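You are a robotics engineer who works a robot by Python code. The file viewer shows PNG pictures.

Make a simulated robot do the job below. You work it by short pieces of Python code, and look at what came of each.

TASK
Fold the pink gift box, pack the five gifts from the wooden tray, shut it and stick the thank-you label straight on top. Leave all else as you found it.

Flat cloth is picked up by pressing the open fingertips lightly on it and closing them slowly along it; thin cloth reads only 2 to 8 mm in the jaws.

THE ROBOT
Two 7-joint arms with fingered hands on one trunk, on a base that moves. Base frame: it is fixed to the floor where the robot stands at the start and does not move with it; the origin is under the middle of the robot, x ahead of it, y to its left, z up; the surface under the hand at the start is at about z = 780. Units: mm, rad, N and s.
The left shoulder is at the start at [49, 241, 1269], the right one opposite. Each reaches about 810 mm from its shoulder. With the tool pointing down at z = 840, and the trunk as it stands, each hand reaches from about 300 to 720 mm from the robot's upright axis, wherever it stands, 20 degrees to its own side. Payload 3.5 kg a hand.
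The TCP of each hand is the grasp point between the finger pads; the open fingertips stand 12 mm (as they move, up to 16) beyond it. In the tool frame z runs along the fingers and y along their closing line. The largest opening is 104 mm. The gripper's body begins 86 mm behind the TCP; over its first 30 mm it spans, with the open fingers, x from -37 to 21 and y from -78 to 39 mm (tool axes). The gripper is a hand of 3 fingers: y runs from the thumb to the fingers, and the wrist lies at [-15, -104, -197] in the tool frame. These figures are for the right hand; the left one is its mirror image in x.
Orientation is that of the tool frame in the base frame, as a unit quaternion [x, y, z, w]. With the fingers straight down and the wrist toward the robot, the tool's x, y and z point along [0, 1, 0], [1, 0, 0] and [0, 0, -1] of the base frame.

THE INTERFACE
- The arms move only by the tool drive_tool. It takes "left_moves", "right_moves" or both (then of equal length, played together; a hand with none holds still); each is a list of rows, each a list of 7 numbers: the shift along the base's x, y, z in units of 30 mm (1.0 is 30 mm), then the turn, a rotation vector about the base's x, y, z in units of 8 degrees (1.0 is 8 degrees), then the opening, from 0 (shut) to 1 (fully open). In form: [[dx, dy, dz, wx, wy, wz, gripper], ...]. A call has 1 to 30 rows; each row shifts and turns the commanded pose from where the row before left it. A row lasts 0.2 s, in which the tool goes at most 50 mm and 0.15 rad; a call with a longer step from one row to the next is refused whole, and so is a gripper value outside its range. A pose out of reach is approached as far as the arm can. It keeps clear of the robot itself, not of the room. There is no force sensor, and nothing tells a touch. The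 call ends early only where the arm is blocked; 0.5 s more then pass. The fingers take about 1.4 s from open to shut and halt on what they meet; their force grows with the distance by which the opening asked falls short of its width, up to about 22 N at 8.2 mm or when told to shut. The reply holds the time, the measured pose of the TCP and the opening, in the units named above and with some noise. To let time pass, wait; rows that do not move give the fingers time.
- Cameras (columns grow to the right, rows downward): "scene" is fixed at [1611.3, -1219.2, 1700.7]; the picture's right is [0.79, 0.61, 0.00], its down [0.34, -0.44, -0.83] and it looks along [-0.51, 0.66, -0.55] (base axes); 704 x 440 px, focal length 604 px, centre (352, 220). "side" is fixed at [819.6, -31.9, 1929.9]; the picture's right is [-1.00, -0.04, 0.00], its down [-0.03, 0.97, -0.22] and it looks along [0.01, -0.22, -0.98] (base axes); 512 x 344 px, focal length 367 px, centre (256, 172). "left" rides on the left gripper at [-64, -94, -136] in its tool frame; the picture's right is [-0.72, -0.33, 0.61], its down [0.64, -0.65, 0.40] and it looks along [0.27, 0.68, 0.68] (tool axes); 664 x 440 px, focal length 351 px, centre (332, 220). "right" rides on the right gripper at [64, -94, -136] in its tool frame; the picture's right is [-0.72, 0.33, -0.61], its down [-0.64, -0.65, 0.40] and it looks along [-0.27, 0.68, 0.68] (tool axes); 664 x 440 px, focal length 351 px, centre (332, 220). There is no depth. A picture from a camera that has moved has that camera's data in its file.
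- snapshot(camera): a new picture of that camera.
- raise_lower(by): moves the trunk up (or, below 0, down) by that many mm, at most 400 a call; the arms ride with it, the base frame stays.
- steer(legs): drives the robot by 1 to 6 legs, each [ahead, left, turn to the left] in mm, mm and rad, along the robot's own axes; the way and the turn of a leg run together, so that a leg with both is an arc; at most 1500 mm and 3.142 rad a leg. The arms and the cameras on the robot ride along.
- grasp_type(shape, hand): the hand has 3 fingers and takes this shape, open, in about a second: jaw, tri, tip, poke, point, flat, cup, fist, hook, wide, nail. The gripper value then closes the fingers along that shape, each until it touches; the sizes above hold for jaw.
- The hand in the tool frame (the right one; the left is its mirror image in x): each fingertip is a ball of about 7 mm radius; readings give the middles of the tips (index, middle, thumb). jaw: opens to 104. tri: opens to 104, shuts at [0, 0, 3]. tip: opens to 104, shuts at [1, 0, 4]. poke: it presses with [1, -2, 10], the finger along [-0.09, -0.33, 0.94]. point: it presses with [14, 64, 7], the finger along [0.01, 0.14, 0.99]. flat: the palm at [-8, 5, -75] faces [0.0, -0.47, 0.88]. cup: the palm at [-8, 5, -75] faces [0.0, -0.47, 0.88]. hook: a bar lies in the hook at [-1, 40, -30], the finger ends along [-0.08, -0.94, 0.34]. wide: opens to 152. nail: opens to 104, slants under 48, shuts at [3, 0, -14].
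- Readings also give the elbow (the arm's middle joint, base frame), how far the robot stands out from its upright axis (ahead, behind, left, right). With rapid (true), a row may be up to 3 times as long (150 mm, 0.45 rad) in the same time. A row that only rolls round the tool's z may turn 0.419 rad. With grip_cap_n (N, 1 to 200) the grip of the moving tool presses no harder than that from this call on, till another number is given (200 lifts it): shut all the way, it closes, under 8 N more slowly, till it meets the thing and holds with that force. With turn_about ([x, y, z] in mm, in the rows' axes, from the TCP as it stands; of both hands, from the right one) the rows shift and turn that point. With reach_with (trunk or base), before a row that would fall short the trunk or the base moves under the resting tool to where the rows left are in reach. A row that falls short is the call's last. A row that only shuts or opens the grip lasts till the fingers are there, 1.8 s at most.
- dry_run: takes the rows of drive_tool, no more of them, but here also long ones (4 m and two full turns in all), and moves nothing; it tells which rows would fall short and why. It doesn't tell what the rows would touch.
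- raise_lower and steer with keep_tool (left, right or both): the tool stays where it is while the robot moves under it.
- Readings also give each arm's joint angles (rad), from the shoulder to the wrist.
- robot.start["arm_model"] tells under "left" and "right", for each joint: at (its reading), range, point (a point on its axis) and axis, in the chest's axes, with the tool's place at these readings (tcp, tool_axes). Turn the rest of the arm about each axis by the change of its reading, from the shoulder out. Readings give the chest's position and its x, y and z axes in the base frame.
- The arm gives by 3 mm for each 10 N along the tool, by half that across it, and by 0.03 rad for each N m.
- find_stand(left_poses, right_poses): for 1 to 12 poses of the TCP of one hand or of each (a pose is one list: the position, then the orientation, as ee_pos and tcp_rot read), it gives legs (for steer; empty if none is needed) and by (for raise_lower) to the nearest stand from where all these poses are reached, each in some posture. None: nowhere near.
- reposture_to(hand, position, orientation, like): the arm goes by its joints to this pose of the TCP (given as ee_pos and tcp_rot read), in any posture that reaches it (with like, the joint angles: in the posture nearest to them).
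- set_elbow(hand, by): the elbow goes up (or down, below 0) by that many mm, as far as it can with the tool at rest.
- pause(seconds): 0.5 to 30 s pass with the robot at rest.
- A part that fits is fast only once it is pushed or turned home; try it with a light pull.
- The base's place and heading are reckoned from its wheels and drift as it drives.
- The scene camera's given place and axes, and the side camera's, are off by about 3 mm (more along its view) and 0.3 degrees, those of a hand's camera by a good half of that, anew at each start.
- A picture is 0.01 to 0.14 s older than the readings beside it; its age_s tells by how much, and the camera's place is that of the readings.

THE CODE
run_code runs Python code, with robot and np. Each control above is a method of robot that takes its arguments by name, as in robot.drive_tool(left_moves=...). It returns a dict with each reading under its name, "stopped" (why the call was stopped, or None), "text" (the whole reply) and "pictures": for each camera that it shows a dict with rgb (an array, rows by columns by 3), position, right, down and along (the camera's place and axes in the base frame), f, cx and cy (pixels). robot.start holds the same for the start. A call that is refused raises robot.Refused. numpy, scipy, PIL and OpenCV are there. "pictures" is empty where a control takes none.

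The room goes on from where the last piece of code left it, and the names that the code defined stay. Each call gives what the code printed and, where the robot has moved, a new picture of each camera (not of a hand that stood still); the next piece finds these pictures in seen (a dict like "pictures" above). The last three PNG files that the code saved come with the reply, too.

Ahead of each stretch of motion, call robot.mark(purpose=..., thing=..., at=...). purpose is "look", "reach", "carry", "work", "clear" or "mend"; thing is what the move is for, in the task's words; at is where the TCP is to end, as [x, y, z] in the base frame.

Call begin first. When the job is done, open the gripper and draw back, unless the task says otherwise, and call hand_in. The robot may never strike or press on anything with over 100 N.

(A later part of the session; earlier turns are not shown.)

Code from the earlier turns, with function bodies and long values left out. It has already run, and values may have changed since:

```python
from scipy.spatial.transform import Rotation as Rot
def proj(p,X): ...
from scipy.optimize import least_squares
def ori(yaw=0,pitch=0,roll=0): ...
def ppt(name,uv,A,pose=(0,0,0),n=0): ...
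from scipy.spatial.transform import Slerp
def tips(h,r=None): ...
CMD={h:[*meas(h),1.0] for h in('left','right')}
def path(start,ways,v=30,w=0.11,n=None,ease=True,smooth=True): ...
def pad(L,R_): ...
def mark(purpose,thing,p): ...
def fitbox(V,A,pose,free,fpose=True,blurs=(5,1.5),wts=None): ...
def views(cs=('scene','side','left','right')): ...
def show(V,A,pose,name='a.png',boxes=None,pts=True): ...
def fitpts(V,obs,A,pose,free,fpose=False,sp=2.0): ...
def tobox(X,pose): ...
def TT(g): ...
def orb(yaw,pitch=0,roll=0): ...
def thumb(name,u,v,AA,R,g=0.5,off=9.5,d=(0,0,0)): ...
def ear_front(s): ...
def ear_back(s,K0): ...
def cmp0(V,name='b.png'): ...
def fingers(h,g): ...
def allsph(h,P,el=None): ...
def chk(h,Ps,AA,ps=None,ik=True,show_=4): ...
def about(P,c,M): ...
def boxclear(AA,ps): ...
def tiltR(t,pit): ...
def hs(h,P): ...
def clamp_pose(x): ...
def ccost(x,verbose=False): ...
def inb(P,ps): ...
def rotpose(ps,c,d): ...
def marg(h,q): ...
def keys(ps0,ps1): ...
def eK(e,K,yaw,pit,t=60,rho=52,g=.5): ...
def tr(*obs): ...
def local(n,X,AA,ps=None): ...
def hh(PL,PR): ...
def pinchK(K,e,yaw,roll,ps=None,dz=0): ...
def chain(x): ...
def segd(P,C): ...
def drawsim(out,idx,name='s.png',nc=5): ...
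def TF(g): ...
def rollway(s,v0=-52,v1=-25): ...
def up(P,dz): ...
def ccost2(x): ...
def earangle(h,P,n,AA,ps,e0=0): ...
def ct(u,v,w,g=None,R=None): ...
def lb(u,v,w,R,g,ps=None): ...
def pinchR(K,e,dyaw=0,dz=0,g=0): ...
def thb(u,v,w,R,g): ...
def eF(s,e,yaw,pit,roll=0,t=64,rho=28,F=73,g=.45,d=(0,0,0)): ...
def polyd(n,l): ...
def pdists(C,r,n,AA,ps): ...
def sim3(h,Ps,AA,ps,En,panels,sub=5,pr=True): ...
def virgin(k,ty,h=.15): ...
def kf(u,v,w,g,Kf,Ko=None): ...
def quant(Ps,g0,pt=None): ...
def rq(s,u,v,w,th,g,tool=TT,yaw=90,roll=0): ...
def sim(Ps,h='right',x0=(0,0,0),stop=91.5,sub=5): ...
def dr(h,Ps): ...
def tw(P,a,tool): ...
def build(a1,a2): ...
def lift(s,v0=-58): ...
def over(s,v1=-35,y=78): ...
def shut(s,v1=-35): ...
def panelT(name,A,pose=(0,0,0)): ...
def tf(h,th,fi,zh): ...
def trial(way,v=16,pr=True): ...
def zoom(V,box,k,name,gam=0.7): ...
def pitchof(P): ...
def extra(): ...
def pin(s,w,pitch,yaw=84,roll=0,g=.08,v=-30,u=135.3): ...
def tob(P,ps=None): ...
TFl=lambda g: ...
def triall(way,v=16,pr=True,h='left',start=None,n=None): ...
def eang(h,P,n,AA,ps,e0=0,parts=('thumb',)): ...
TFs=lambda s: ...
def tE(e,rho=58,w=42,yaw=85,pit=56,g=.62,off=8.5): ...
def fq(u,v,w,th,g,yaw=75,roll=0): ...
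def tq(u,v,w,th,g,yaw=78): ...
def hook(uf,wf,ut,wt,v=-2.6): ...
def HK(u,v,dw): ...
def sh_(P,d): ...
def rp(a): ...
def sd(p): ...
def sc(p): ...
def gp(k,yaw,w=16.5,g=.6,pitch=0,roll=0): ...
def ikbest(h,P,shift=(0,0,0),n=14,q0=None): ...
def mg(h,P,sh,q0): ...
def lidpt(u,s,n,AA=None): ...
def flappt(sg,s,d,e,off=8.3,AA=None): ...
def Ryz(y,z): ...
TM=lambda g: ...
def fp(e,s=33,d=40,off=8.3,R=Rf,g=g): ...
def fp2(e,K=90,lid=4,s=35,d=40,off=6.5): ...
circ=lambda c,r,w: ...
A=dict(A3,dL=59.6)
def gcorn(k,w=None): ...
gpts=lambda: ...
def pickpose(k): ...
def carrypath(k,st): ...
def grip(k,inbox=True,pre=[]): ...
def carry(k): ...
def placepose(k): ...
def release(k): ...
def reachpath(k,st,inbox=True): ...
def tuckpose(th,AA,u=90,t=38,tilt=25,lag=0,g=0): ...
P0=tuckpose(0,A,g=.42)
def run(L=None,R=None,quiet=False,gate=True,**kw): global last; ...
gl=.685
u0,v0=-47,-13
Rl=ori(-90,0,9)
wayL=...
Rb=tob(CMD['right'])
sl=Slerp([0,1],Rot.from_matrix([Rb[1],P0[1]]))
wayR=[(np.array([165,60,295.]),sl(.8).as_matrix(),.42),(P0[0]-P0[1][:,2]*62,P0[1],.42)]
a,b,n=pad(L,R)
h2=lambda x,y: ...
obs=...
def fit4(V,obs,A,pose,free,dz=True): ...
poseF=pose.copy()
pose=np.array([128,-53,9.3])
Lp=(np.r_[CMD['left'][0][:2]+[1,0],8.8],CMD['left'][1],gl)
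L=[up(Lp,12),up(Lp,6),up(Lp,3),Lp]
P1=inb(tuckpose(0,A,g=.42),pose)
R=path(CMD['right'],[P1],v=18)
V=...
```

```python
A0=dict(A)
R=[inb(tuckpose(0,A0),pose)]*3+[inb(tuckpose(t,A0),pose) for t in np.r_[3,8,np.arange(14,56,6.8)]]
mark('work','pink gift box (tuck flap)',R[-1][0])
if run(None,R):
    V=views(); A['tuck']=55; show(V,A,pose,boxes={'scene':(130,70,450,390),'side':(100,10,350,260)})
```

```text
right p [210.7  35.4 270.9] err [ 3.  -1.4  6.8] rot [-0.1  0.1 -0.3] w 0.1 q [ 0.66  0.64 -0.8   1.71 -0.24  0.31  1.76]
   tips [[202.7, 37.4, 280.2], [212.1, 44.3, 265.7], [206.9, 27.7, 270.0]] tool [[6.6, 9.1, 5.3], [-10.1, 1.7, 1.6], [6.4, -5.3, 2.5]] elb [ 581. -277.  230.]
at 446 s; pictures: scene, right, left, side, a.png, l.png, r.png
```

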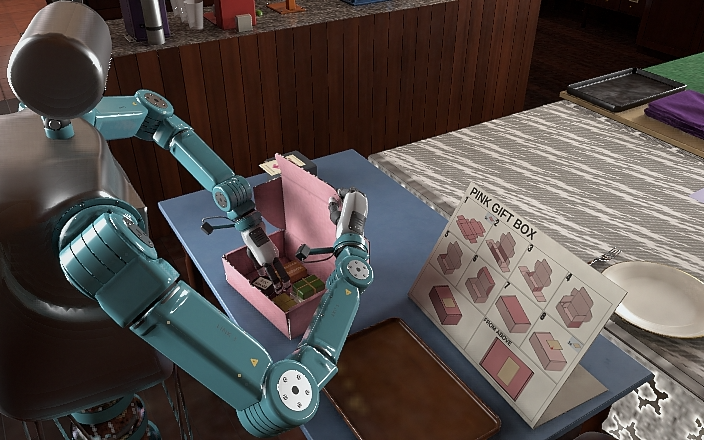

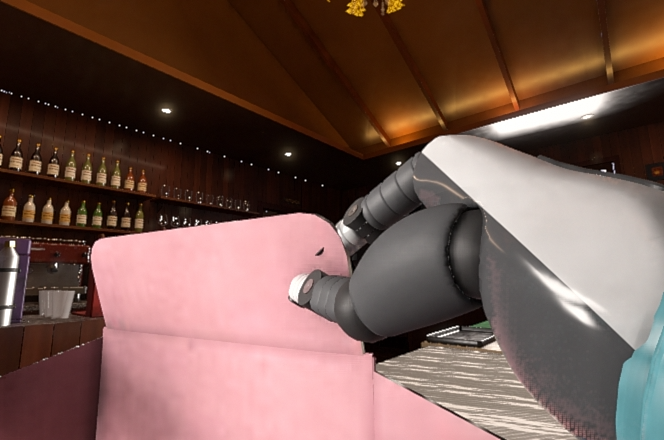

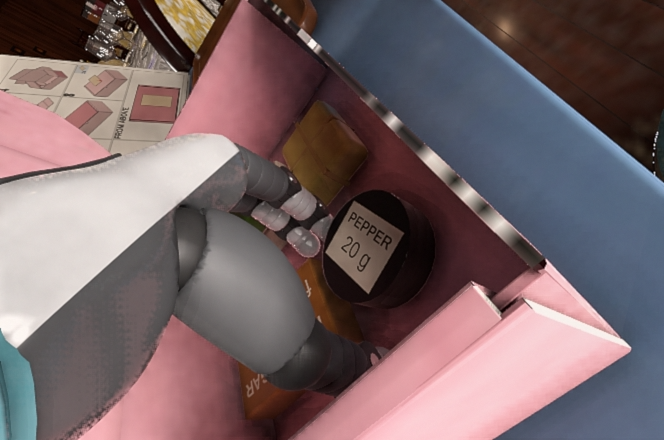

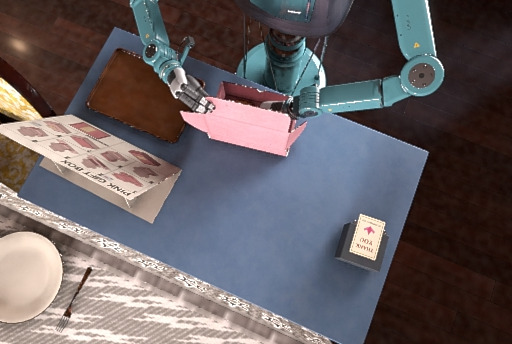

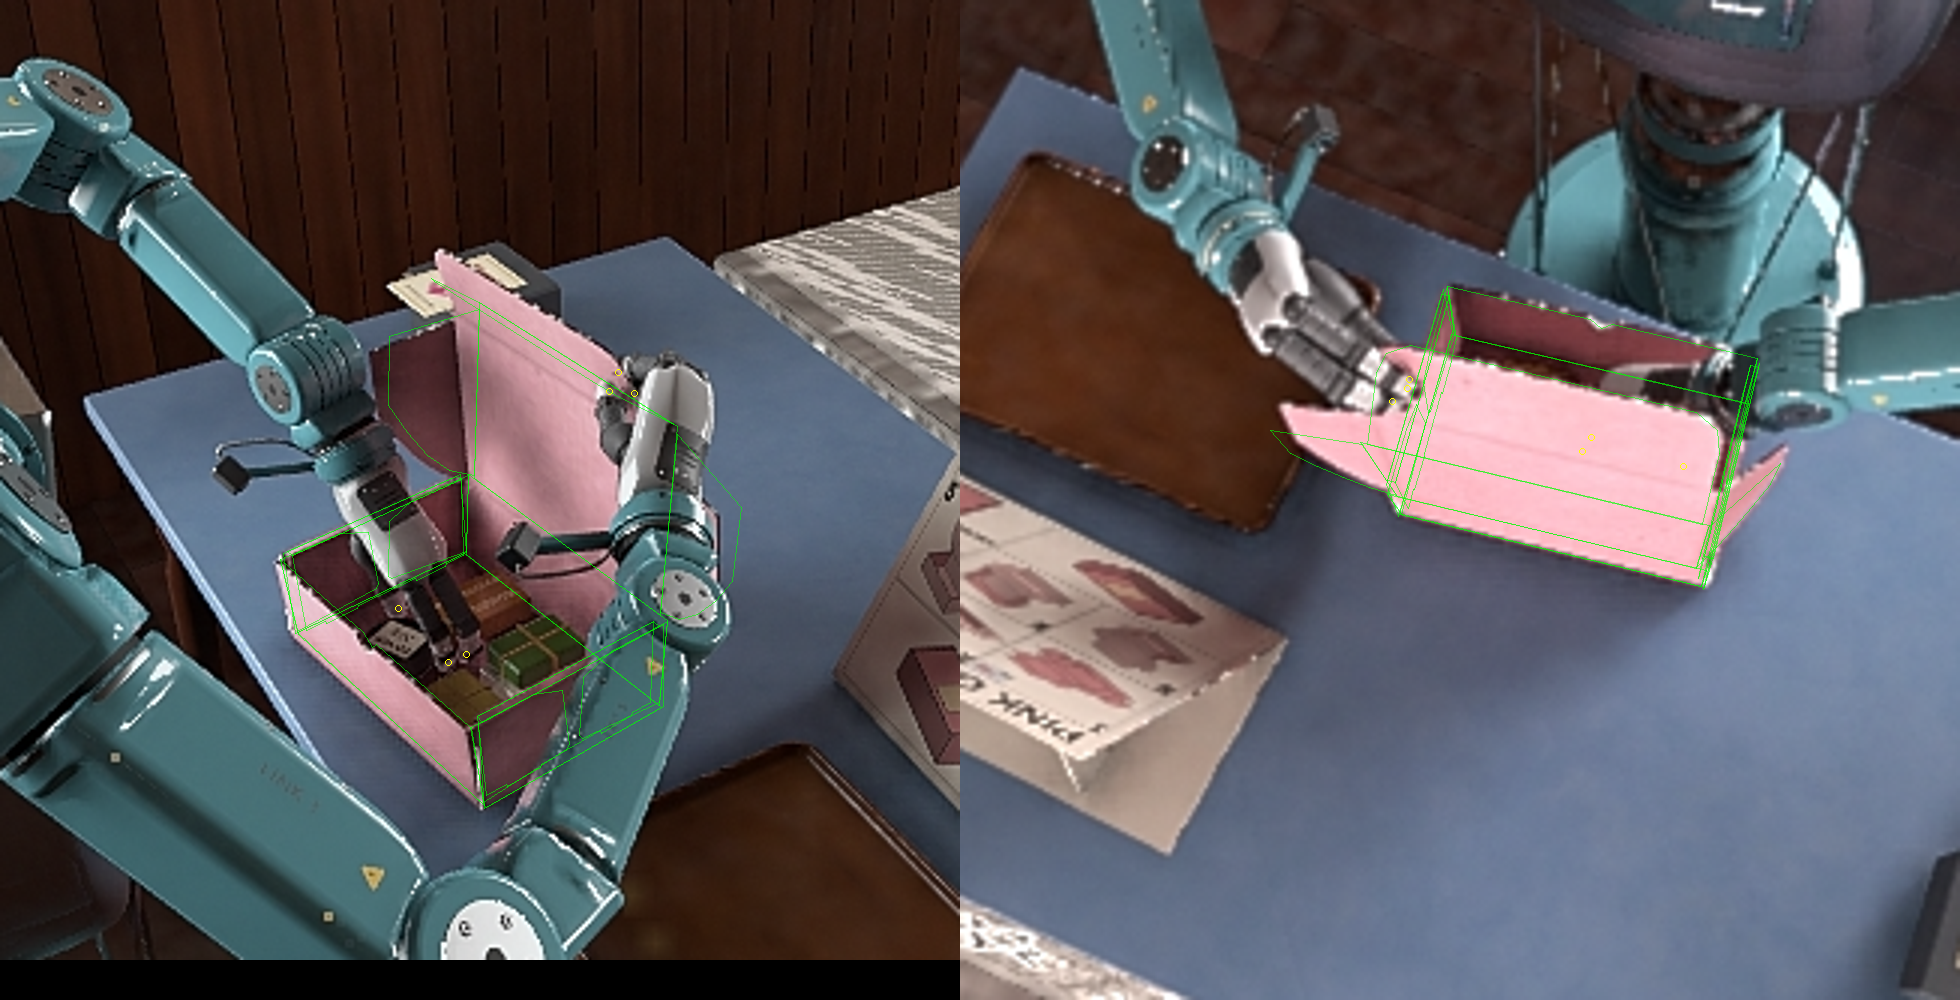

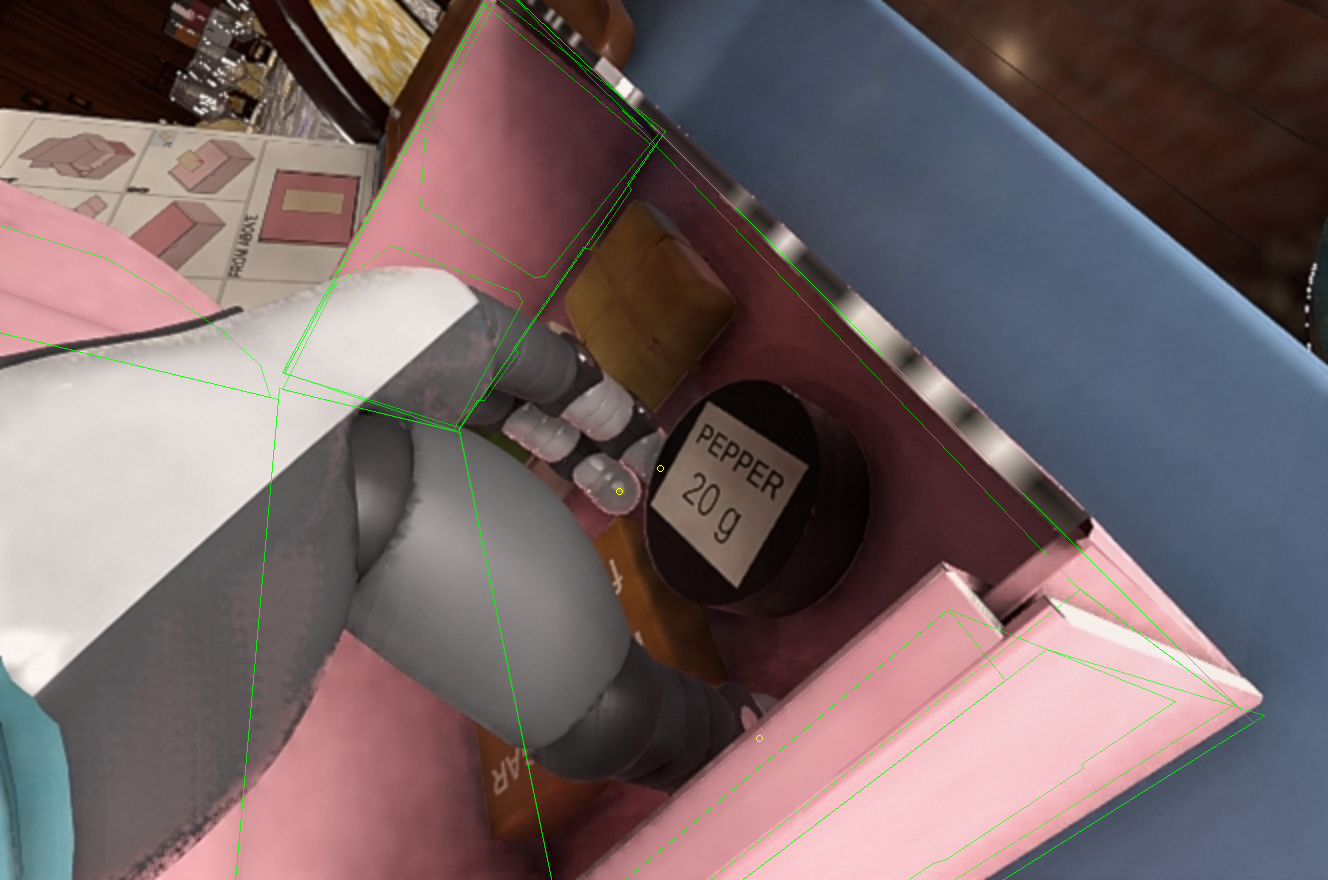

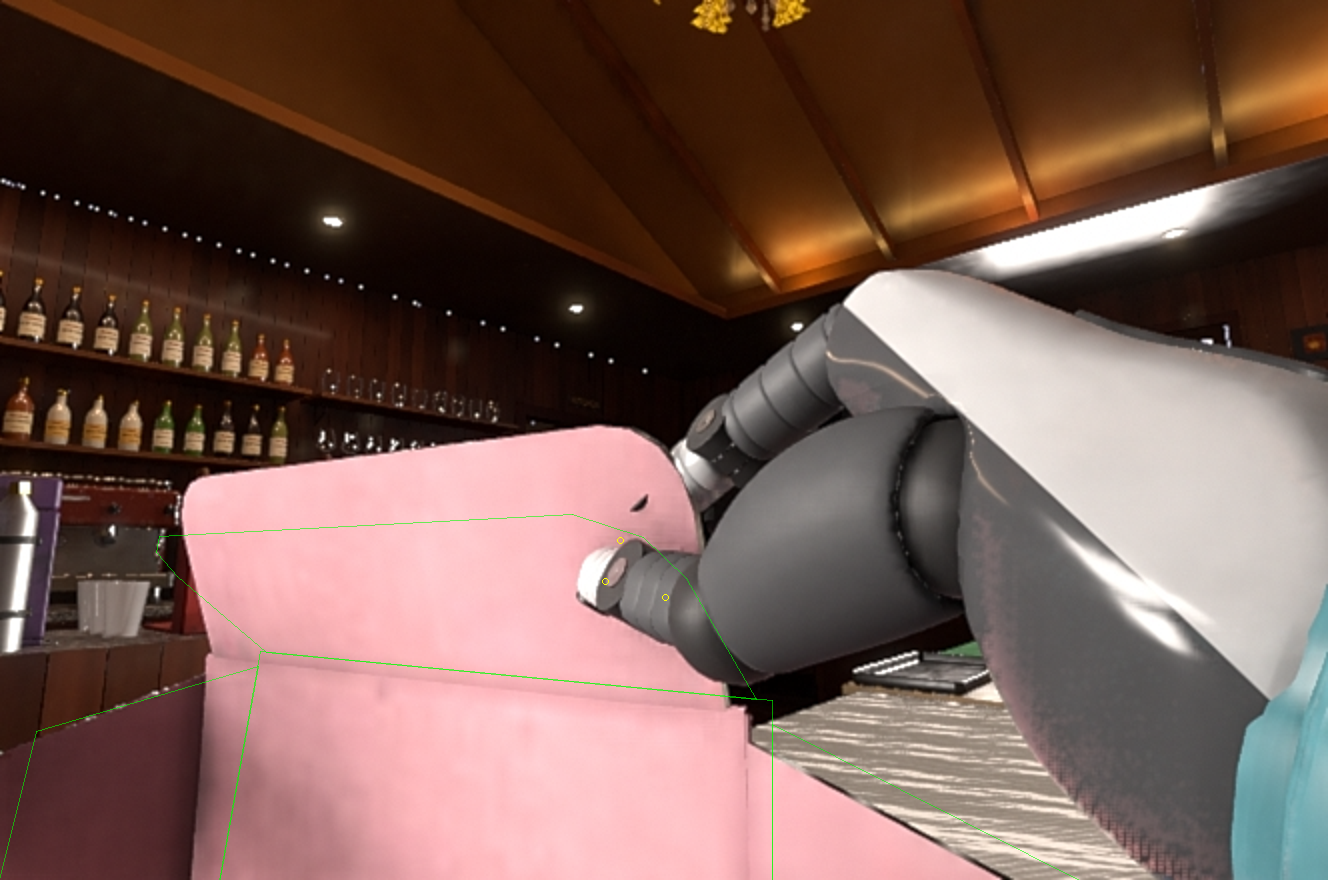

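```python
obs=[('right','lid',(-117.5,320),h2(206,656)),('right','lid',(117.5,320),h2(748,708)),('right','tuck',((-93,392.5),(93,392.5)),h2(260,468)),('right','tuck',((-93,392.5),(93,392.5)),h2(560,430)),
 ('right','tuck',((-113,320),(-113,370)),h2(195,580)),('right','dR',((117.5,314),(187,290)),h2(900,835)),('right','lid',((117.5,200),(117.5,320)),h2(748,850))]
A1,_=fitpts(V,obs,dict(A,tuck=20,K=88),pose,['K','lid','tuck'])
A2,_=fitbox({c:V[c] for c in('scene','side')},dict(A,tuck=20,K=88,lid=3),poseF,['K','lid','tuck'],fpose=False)
print([local('tuck',t,A1).round(1) for t in tips('right')])
show(V,A1,pose,boxes={'scene':(130,70,450,390),'side':(100,10,350,260)})
```

```text
pose [128.  -53.    9.3] {'K': 83.9, 'lid': 8.2, 'F': 85.5, 'tuck': 15.5, 'eFL': 90.0, 'eFR': 90.0, 'eKR': 90.0, 'eKL': 90.0, 'dL': 58.0, 'dR': 0.0, 'SR': 90.0, 'tl': 0.0, 'rR': 85.0, 'IR': 95.0, 'SL': 90.0, 'tr': 0.0, 'rL': 85.0, 'IL': 95.0} res [ 0.5  0.1 -2.4  1.3 -0.4 -0.1 -0.1  2.3  1.  -0.   0.  -0. ]
pose [125.1 -53.8   8.2] {'K': 80.7, 'lid': 15.9, 'F': 85.5, 'tuck': 5.4, 'eFL': 90.0, 'eFR': 90.0, 'eKR': 90.0, 'eKL': 90.0, 'dL': 58.0, 'dR': 0.0, 'SR': 90.0, 'tl': 0.0, 'rR': 85.0, 'IR': 95.0, 'SL': 90.0, 'tr': 0.0, 'rL': 85.0, 'IL': 95.0}
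[array([ 88.3, 361.4,  -6.1]), array([ 98.7, 345.9,  -6.8]), array([ 90.9, 354.7,   6.7])]
at 446 s; pictures: a.png, l.png, r.png
```

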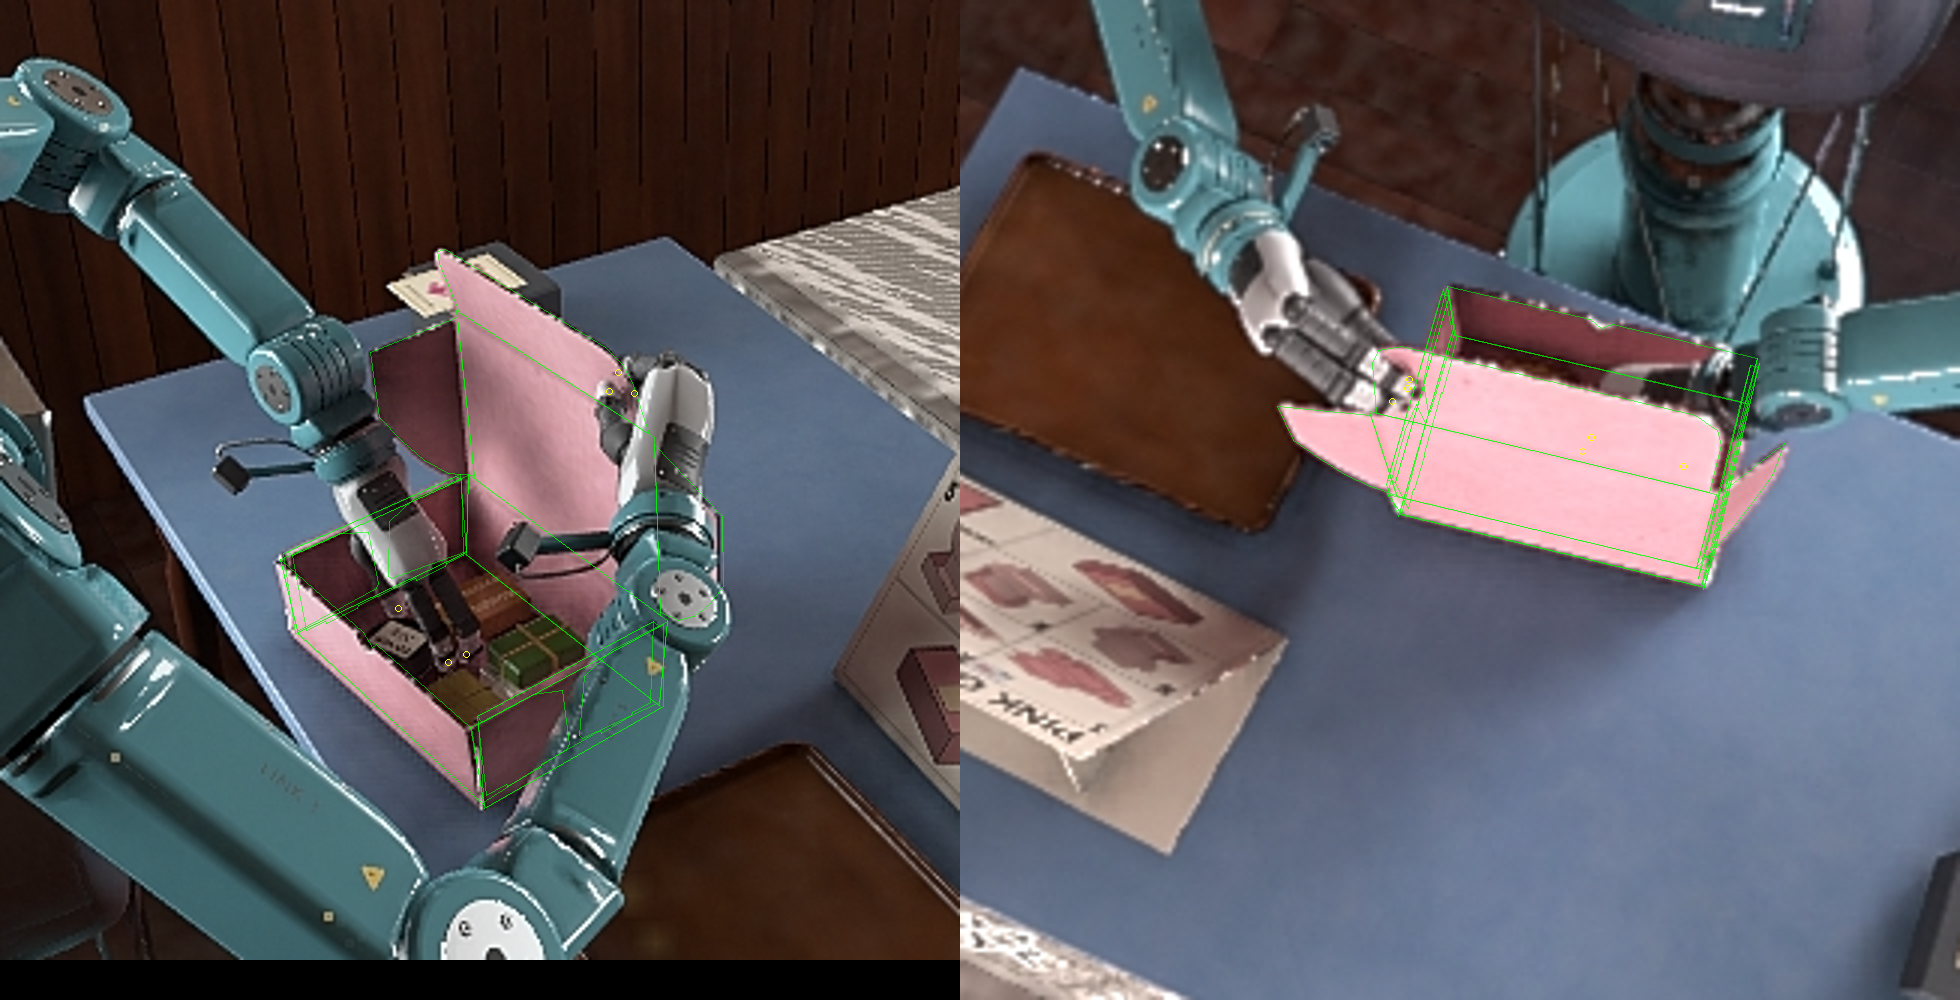

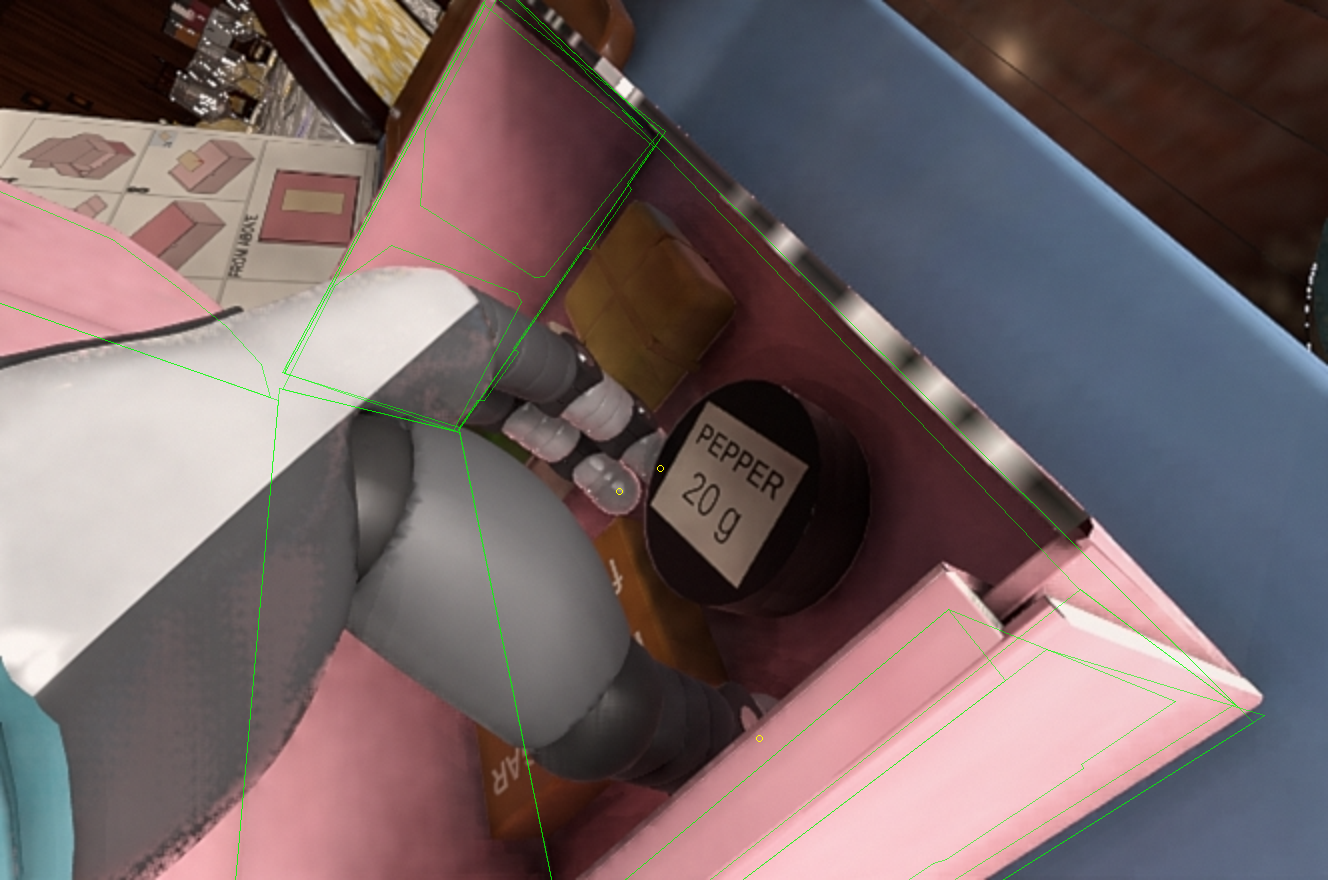

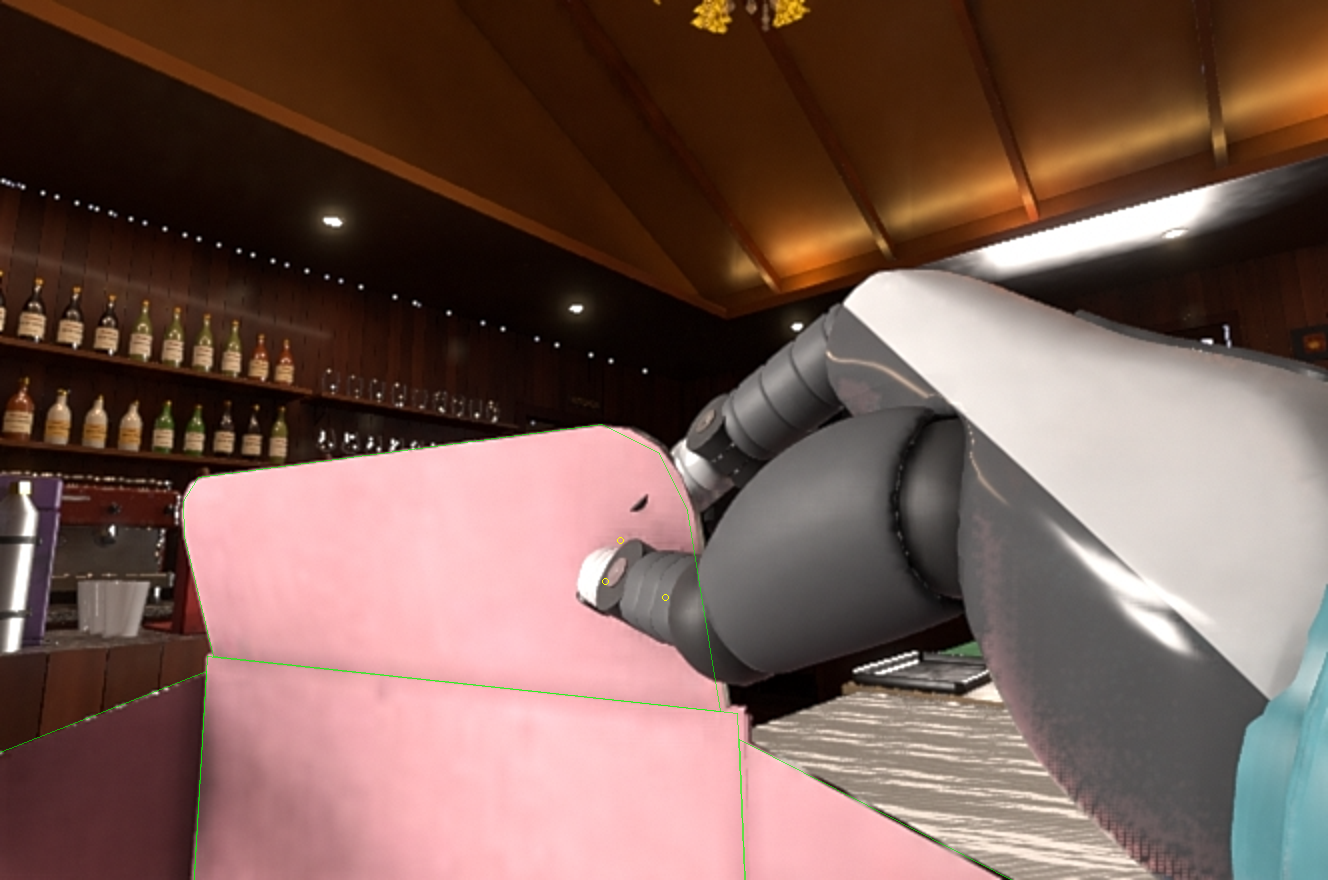

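```python
R=[inb(tuckpose(t,A0,lag=l),pose) for t,l in[(59,2),(63,4),(67,6),(71,7),(75,8)]]
mark('work','pink gift box (tuck flap)',R[-1][0])
if run(None,R):
    V=views(); A=dict(A0,tuck=65,lid=2); show(V,A,pose,boxes={'scene':(130,70,450,390),'side':(100,10,350,260)})
```

```text
right p [212.3  27.4 258.6] err [ 3.5 -2.5  6.2] rot [ 0.5  0.2 -0.5] w 0.1 q [ 0.54  0.51 -0.65  1.6  -0.28  0.54  1.52]
   tips [[204.6, 25.7, 267.9], [211.0, 39.5, 258.2], [210.3, 23.6, 255.0]] tool [[7.7, 8.0, 5.1], [-10.1, 5.4, 4.1], [2.3, -4.8, 1.8]] elb [ 551. -296.  199.]
at 448 s; pictures: scene, right, side, a.png, l.png, r.png
```

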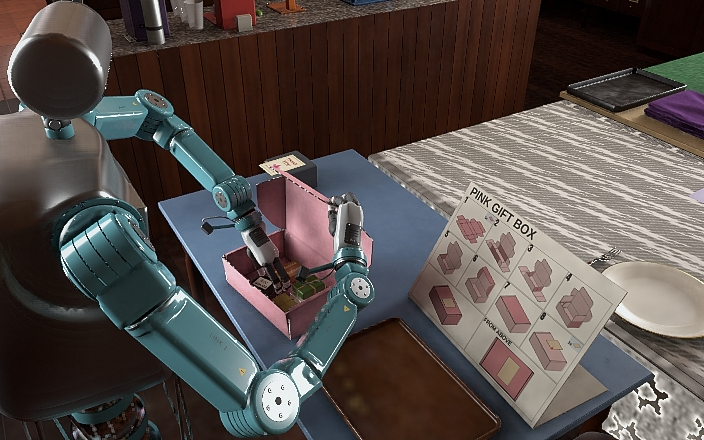

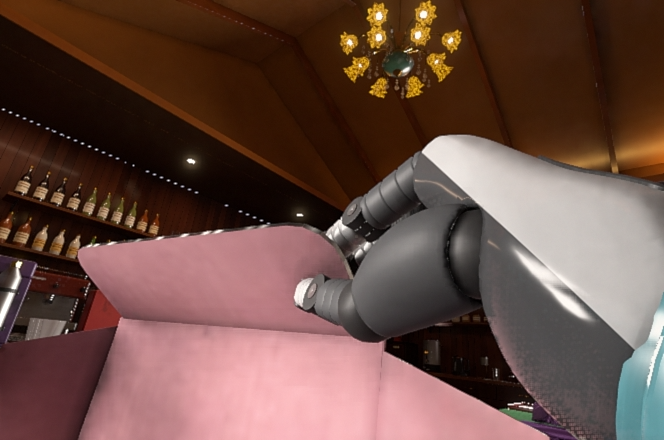

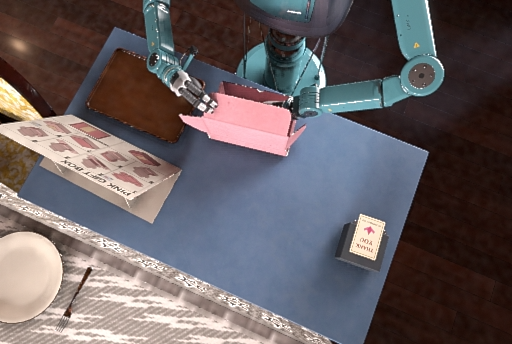

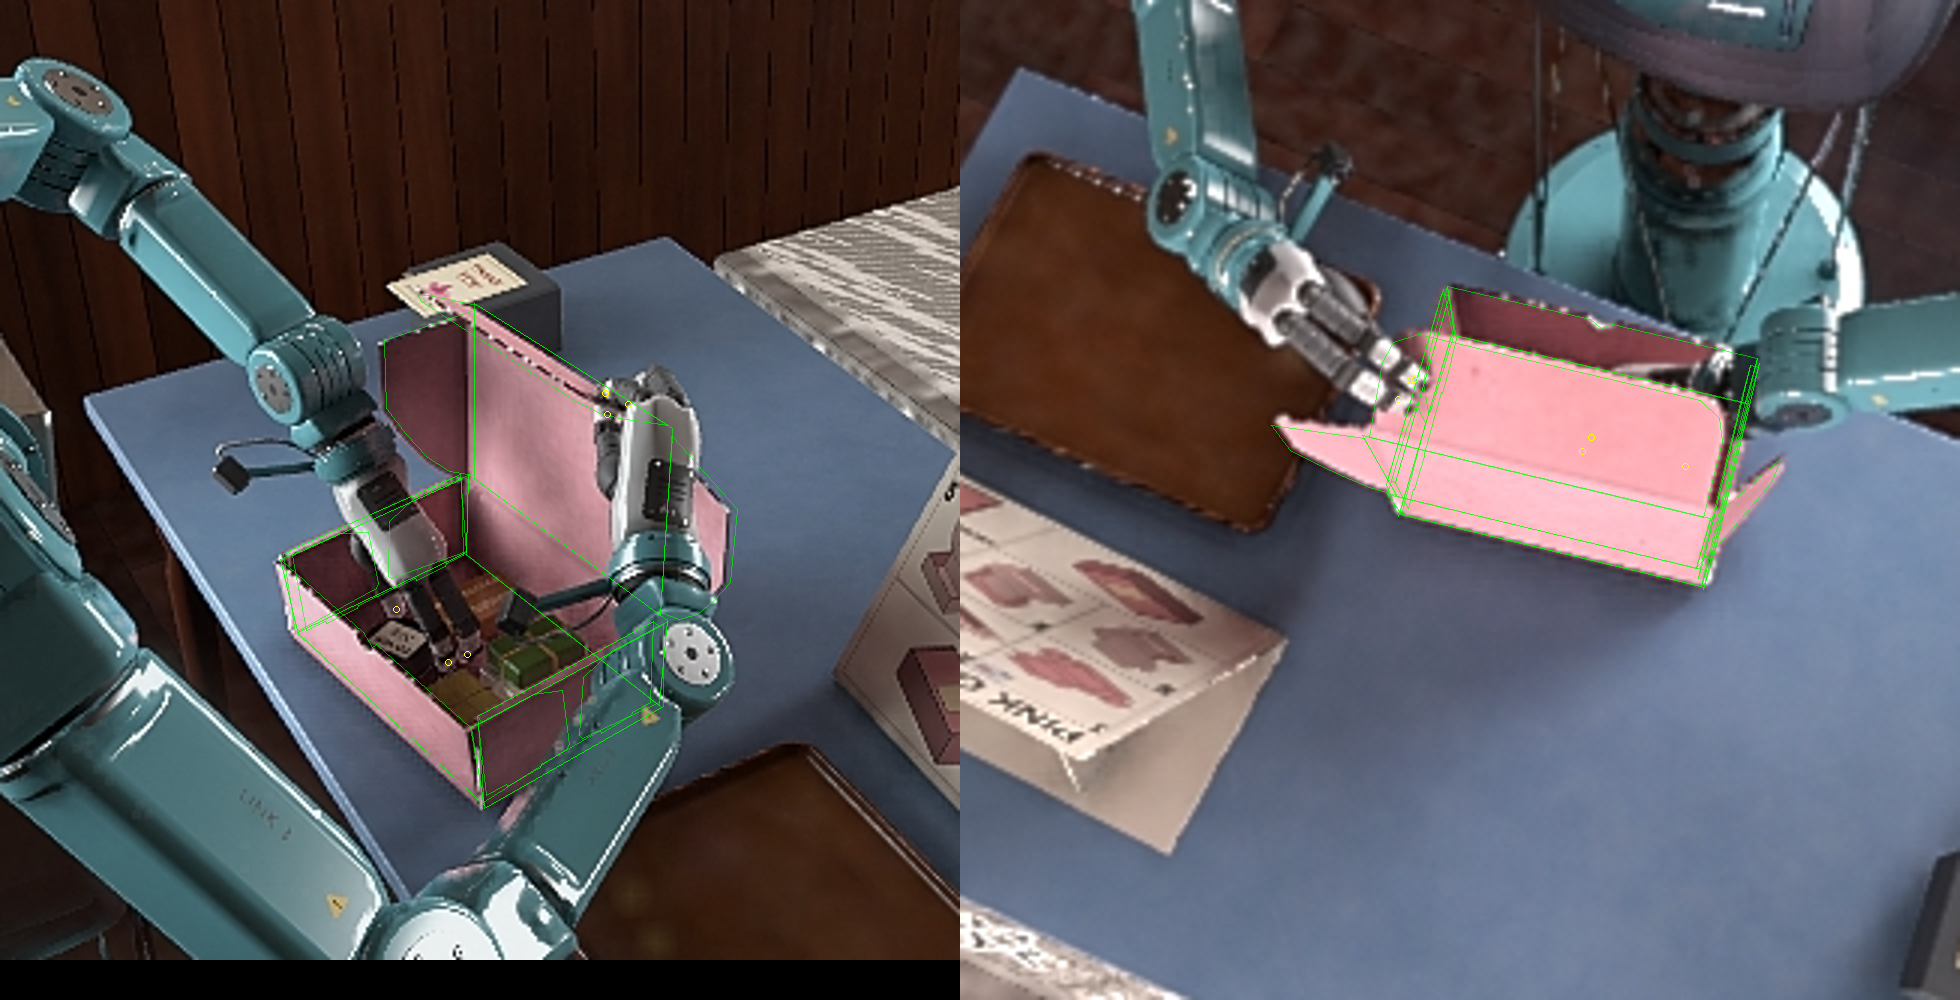

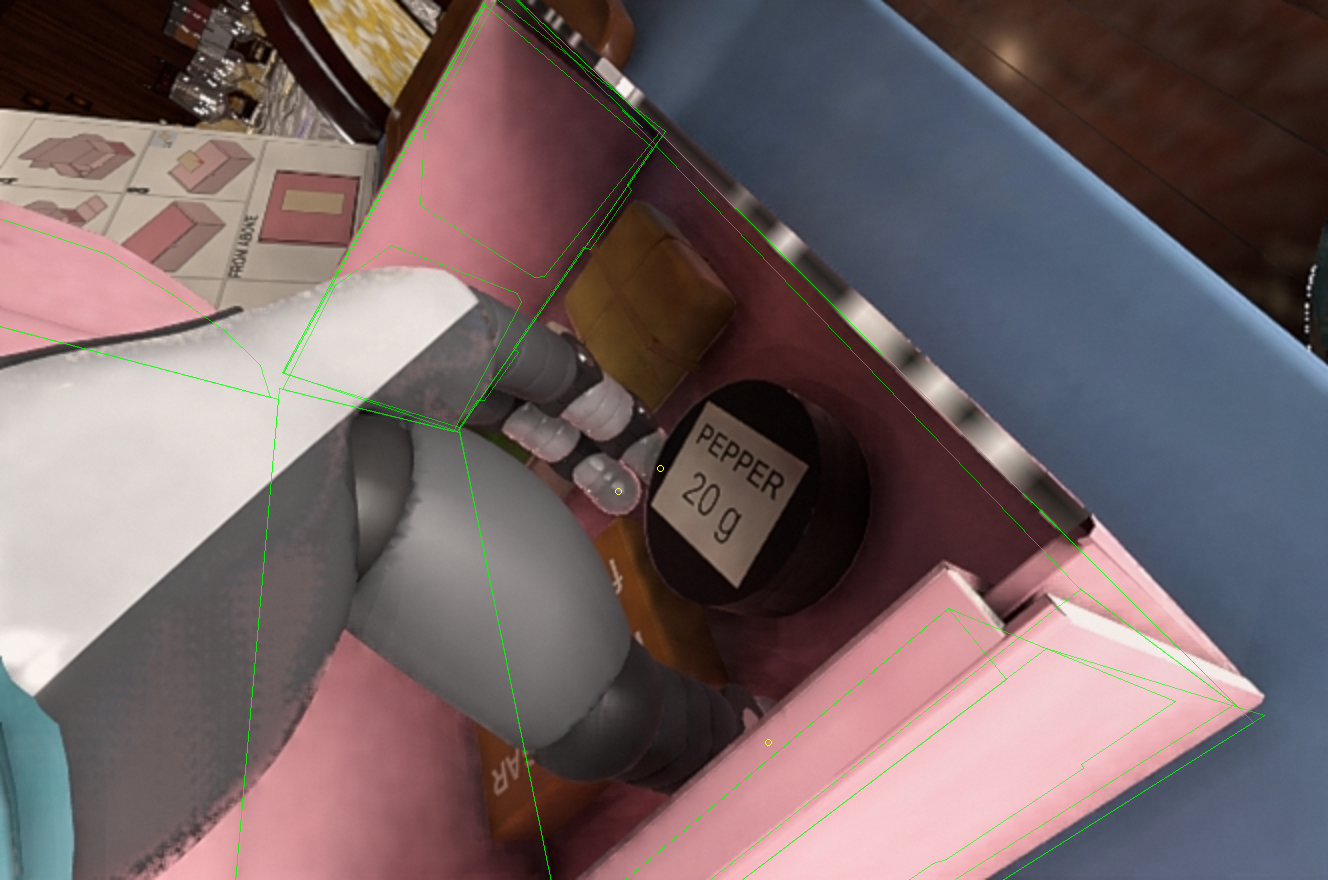

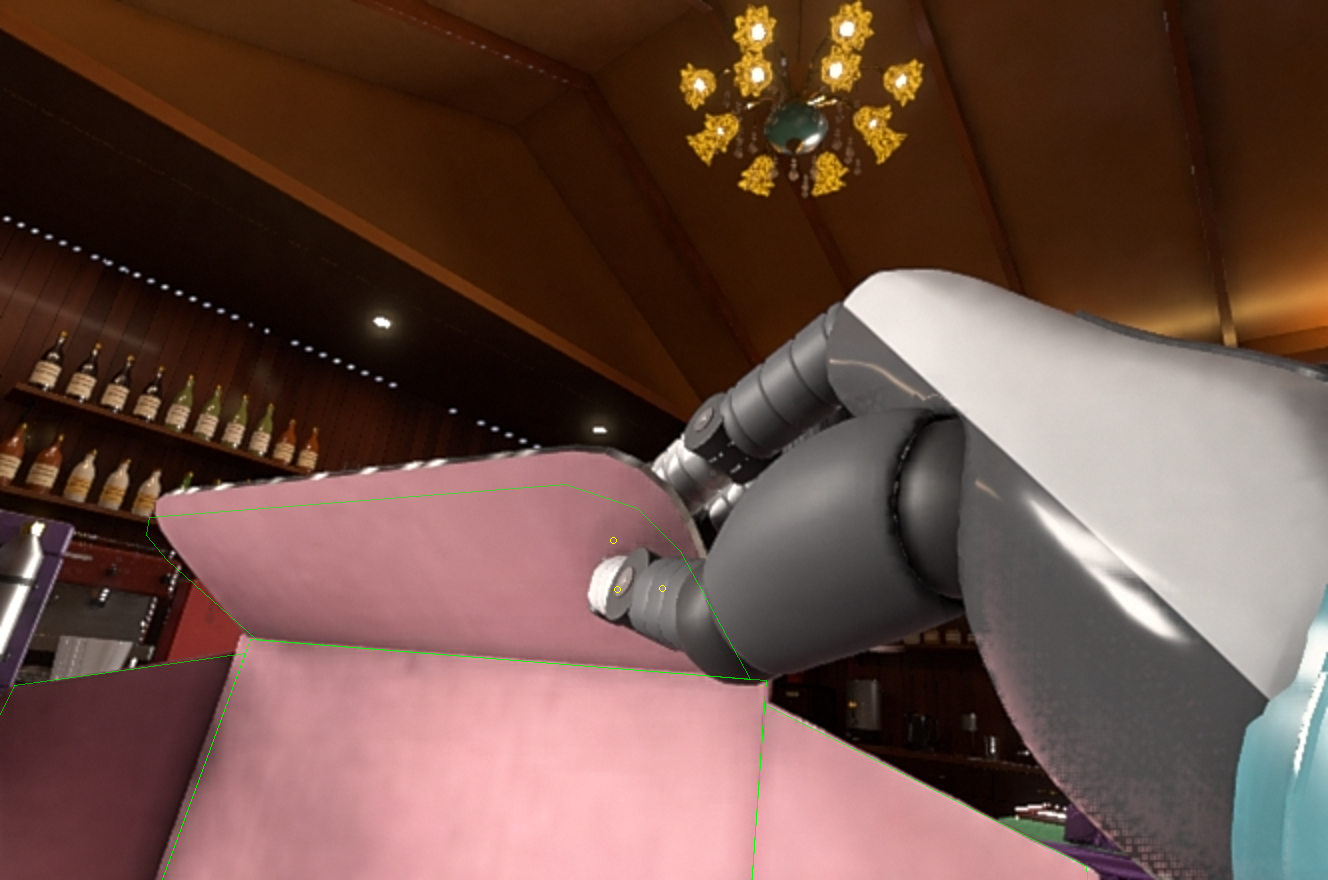

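```python
R=[inb(tuckpose(t,A0,lag=l),pose) for t,l in[(80,7),(87,7),(94,8),(101,8),(107,9),(111,9)]]
chk('right',R[-2:],dict(A0,tuck=102),ik=True)
mark('work','pink gift box (tuck flap)',R[-1][0])
if run(None,R):
    V=views(); A=dict(A0,tuck=100,lid=2); show(V,A,pose,boxes={'scene':(130,70,450,390),'side':(100,10,350,260)})
```

```text
chk right 2 ikerr 0 [('fing', 'tuck', -7, '@1'), ('thumb', 'tuck', 1, '@0')]
right p [210.4  25.9 228.9] err [ 1.4 -2.8  0.8] rot [-0.1  0.4 -0.7] w 0.1 q [ 0.63  0.23 -0.52  1.01 -0.33  1.31  0.96]
   tips [[205.4, 21.3, 231.4], [209.4, 38.7, 236.2], [210.6, 32.0, 222.7]] tool [[5.5, 2.9, 3.7], [-12.7, 5.9, 5.0], [-5.3, -6.8, 1.2]] elb [ 474. -261.  190.]
at 450 s; pictures: scene, right, side, a.png, l.png, r.png
```

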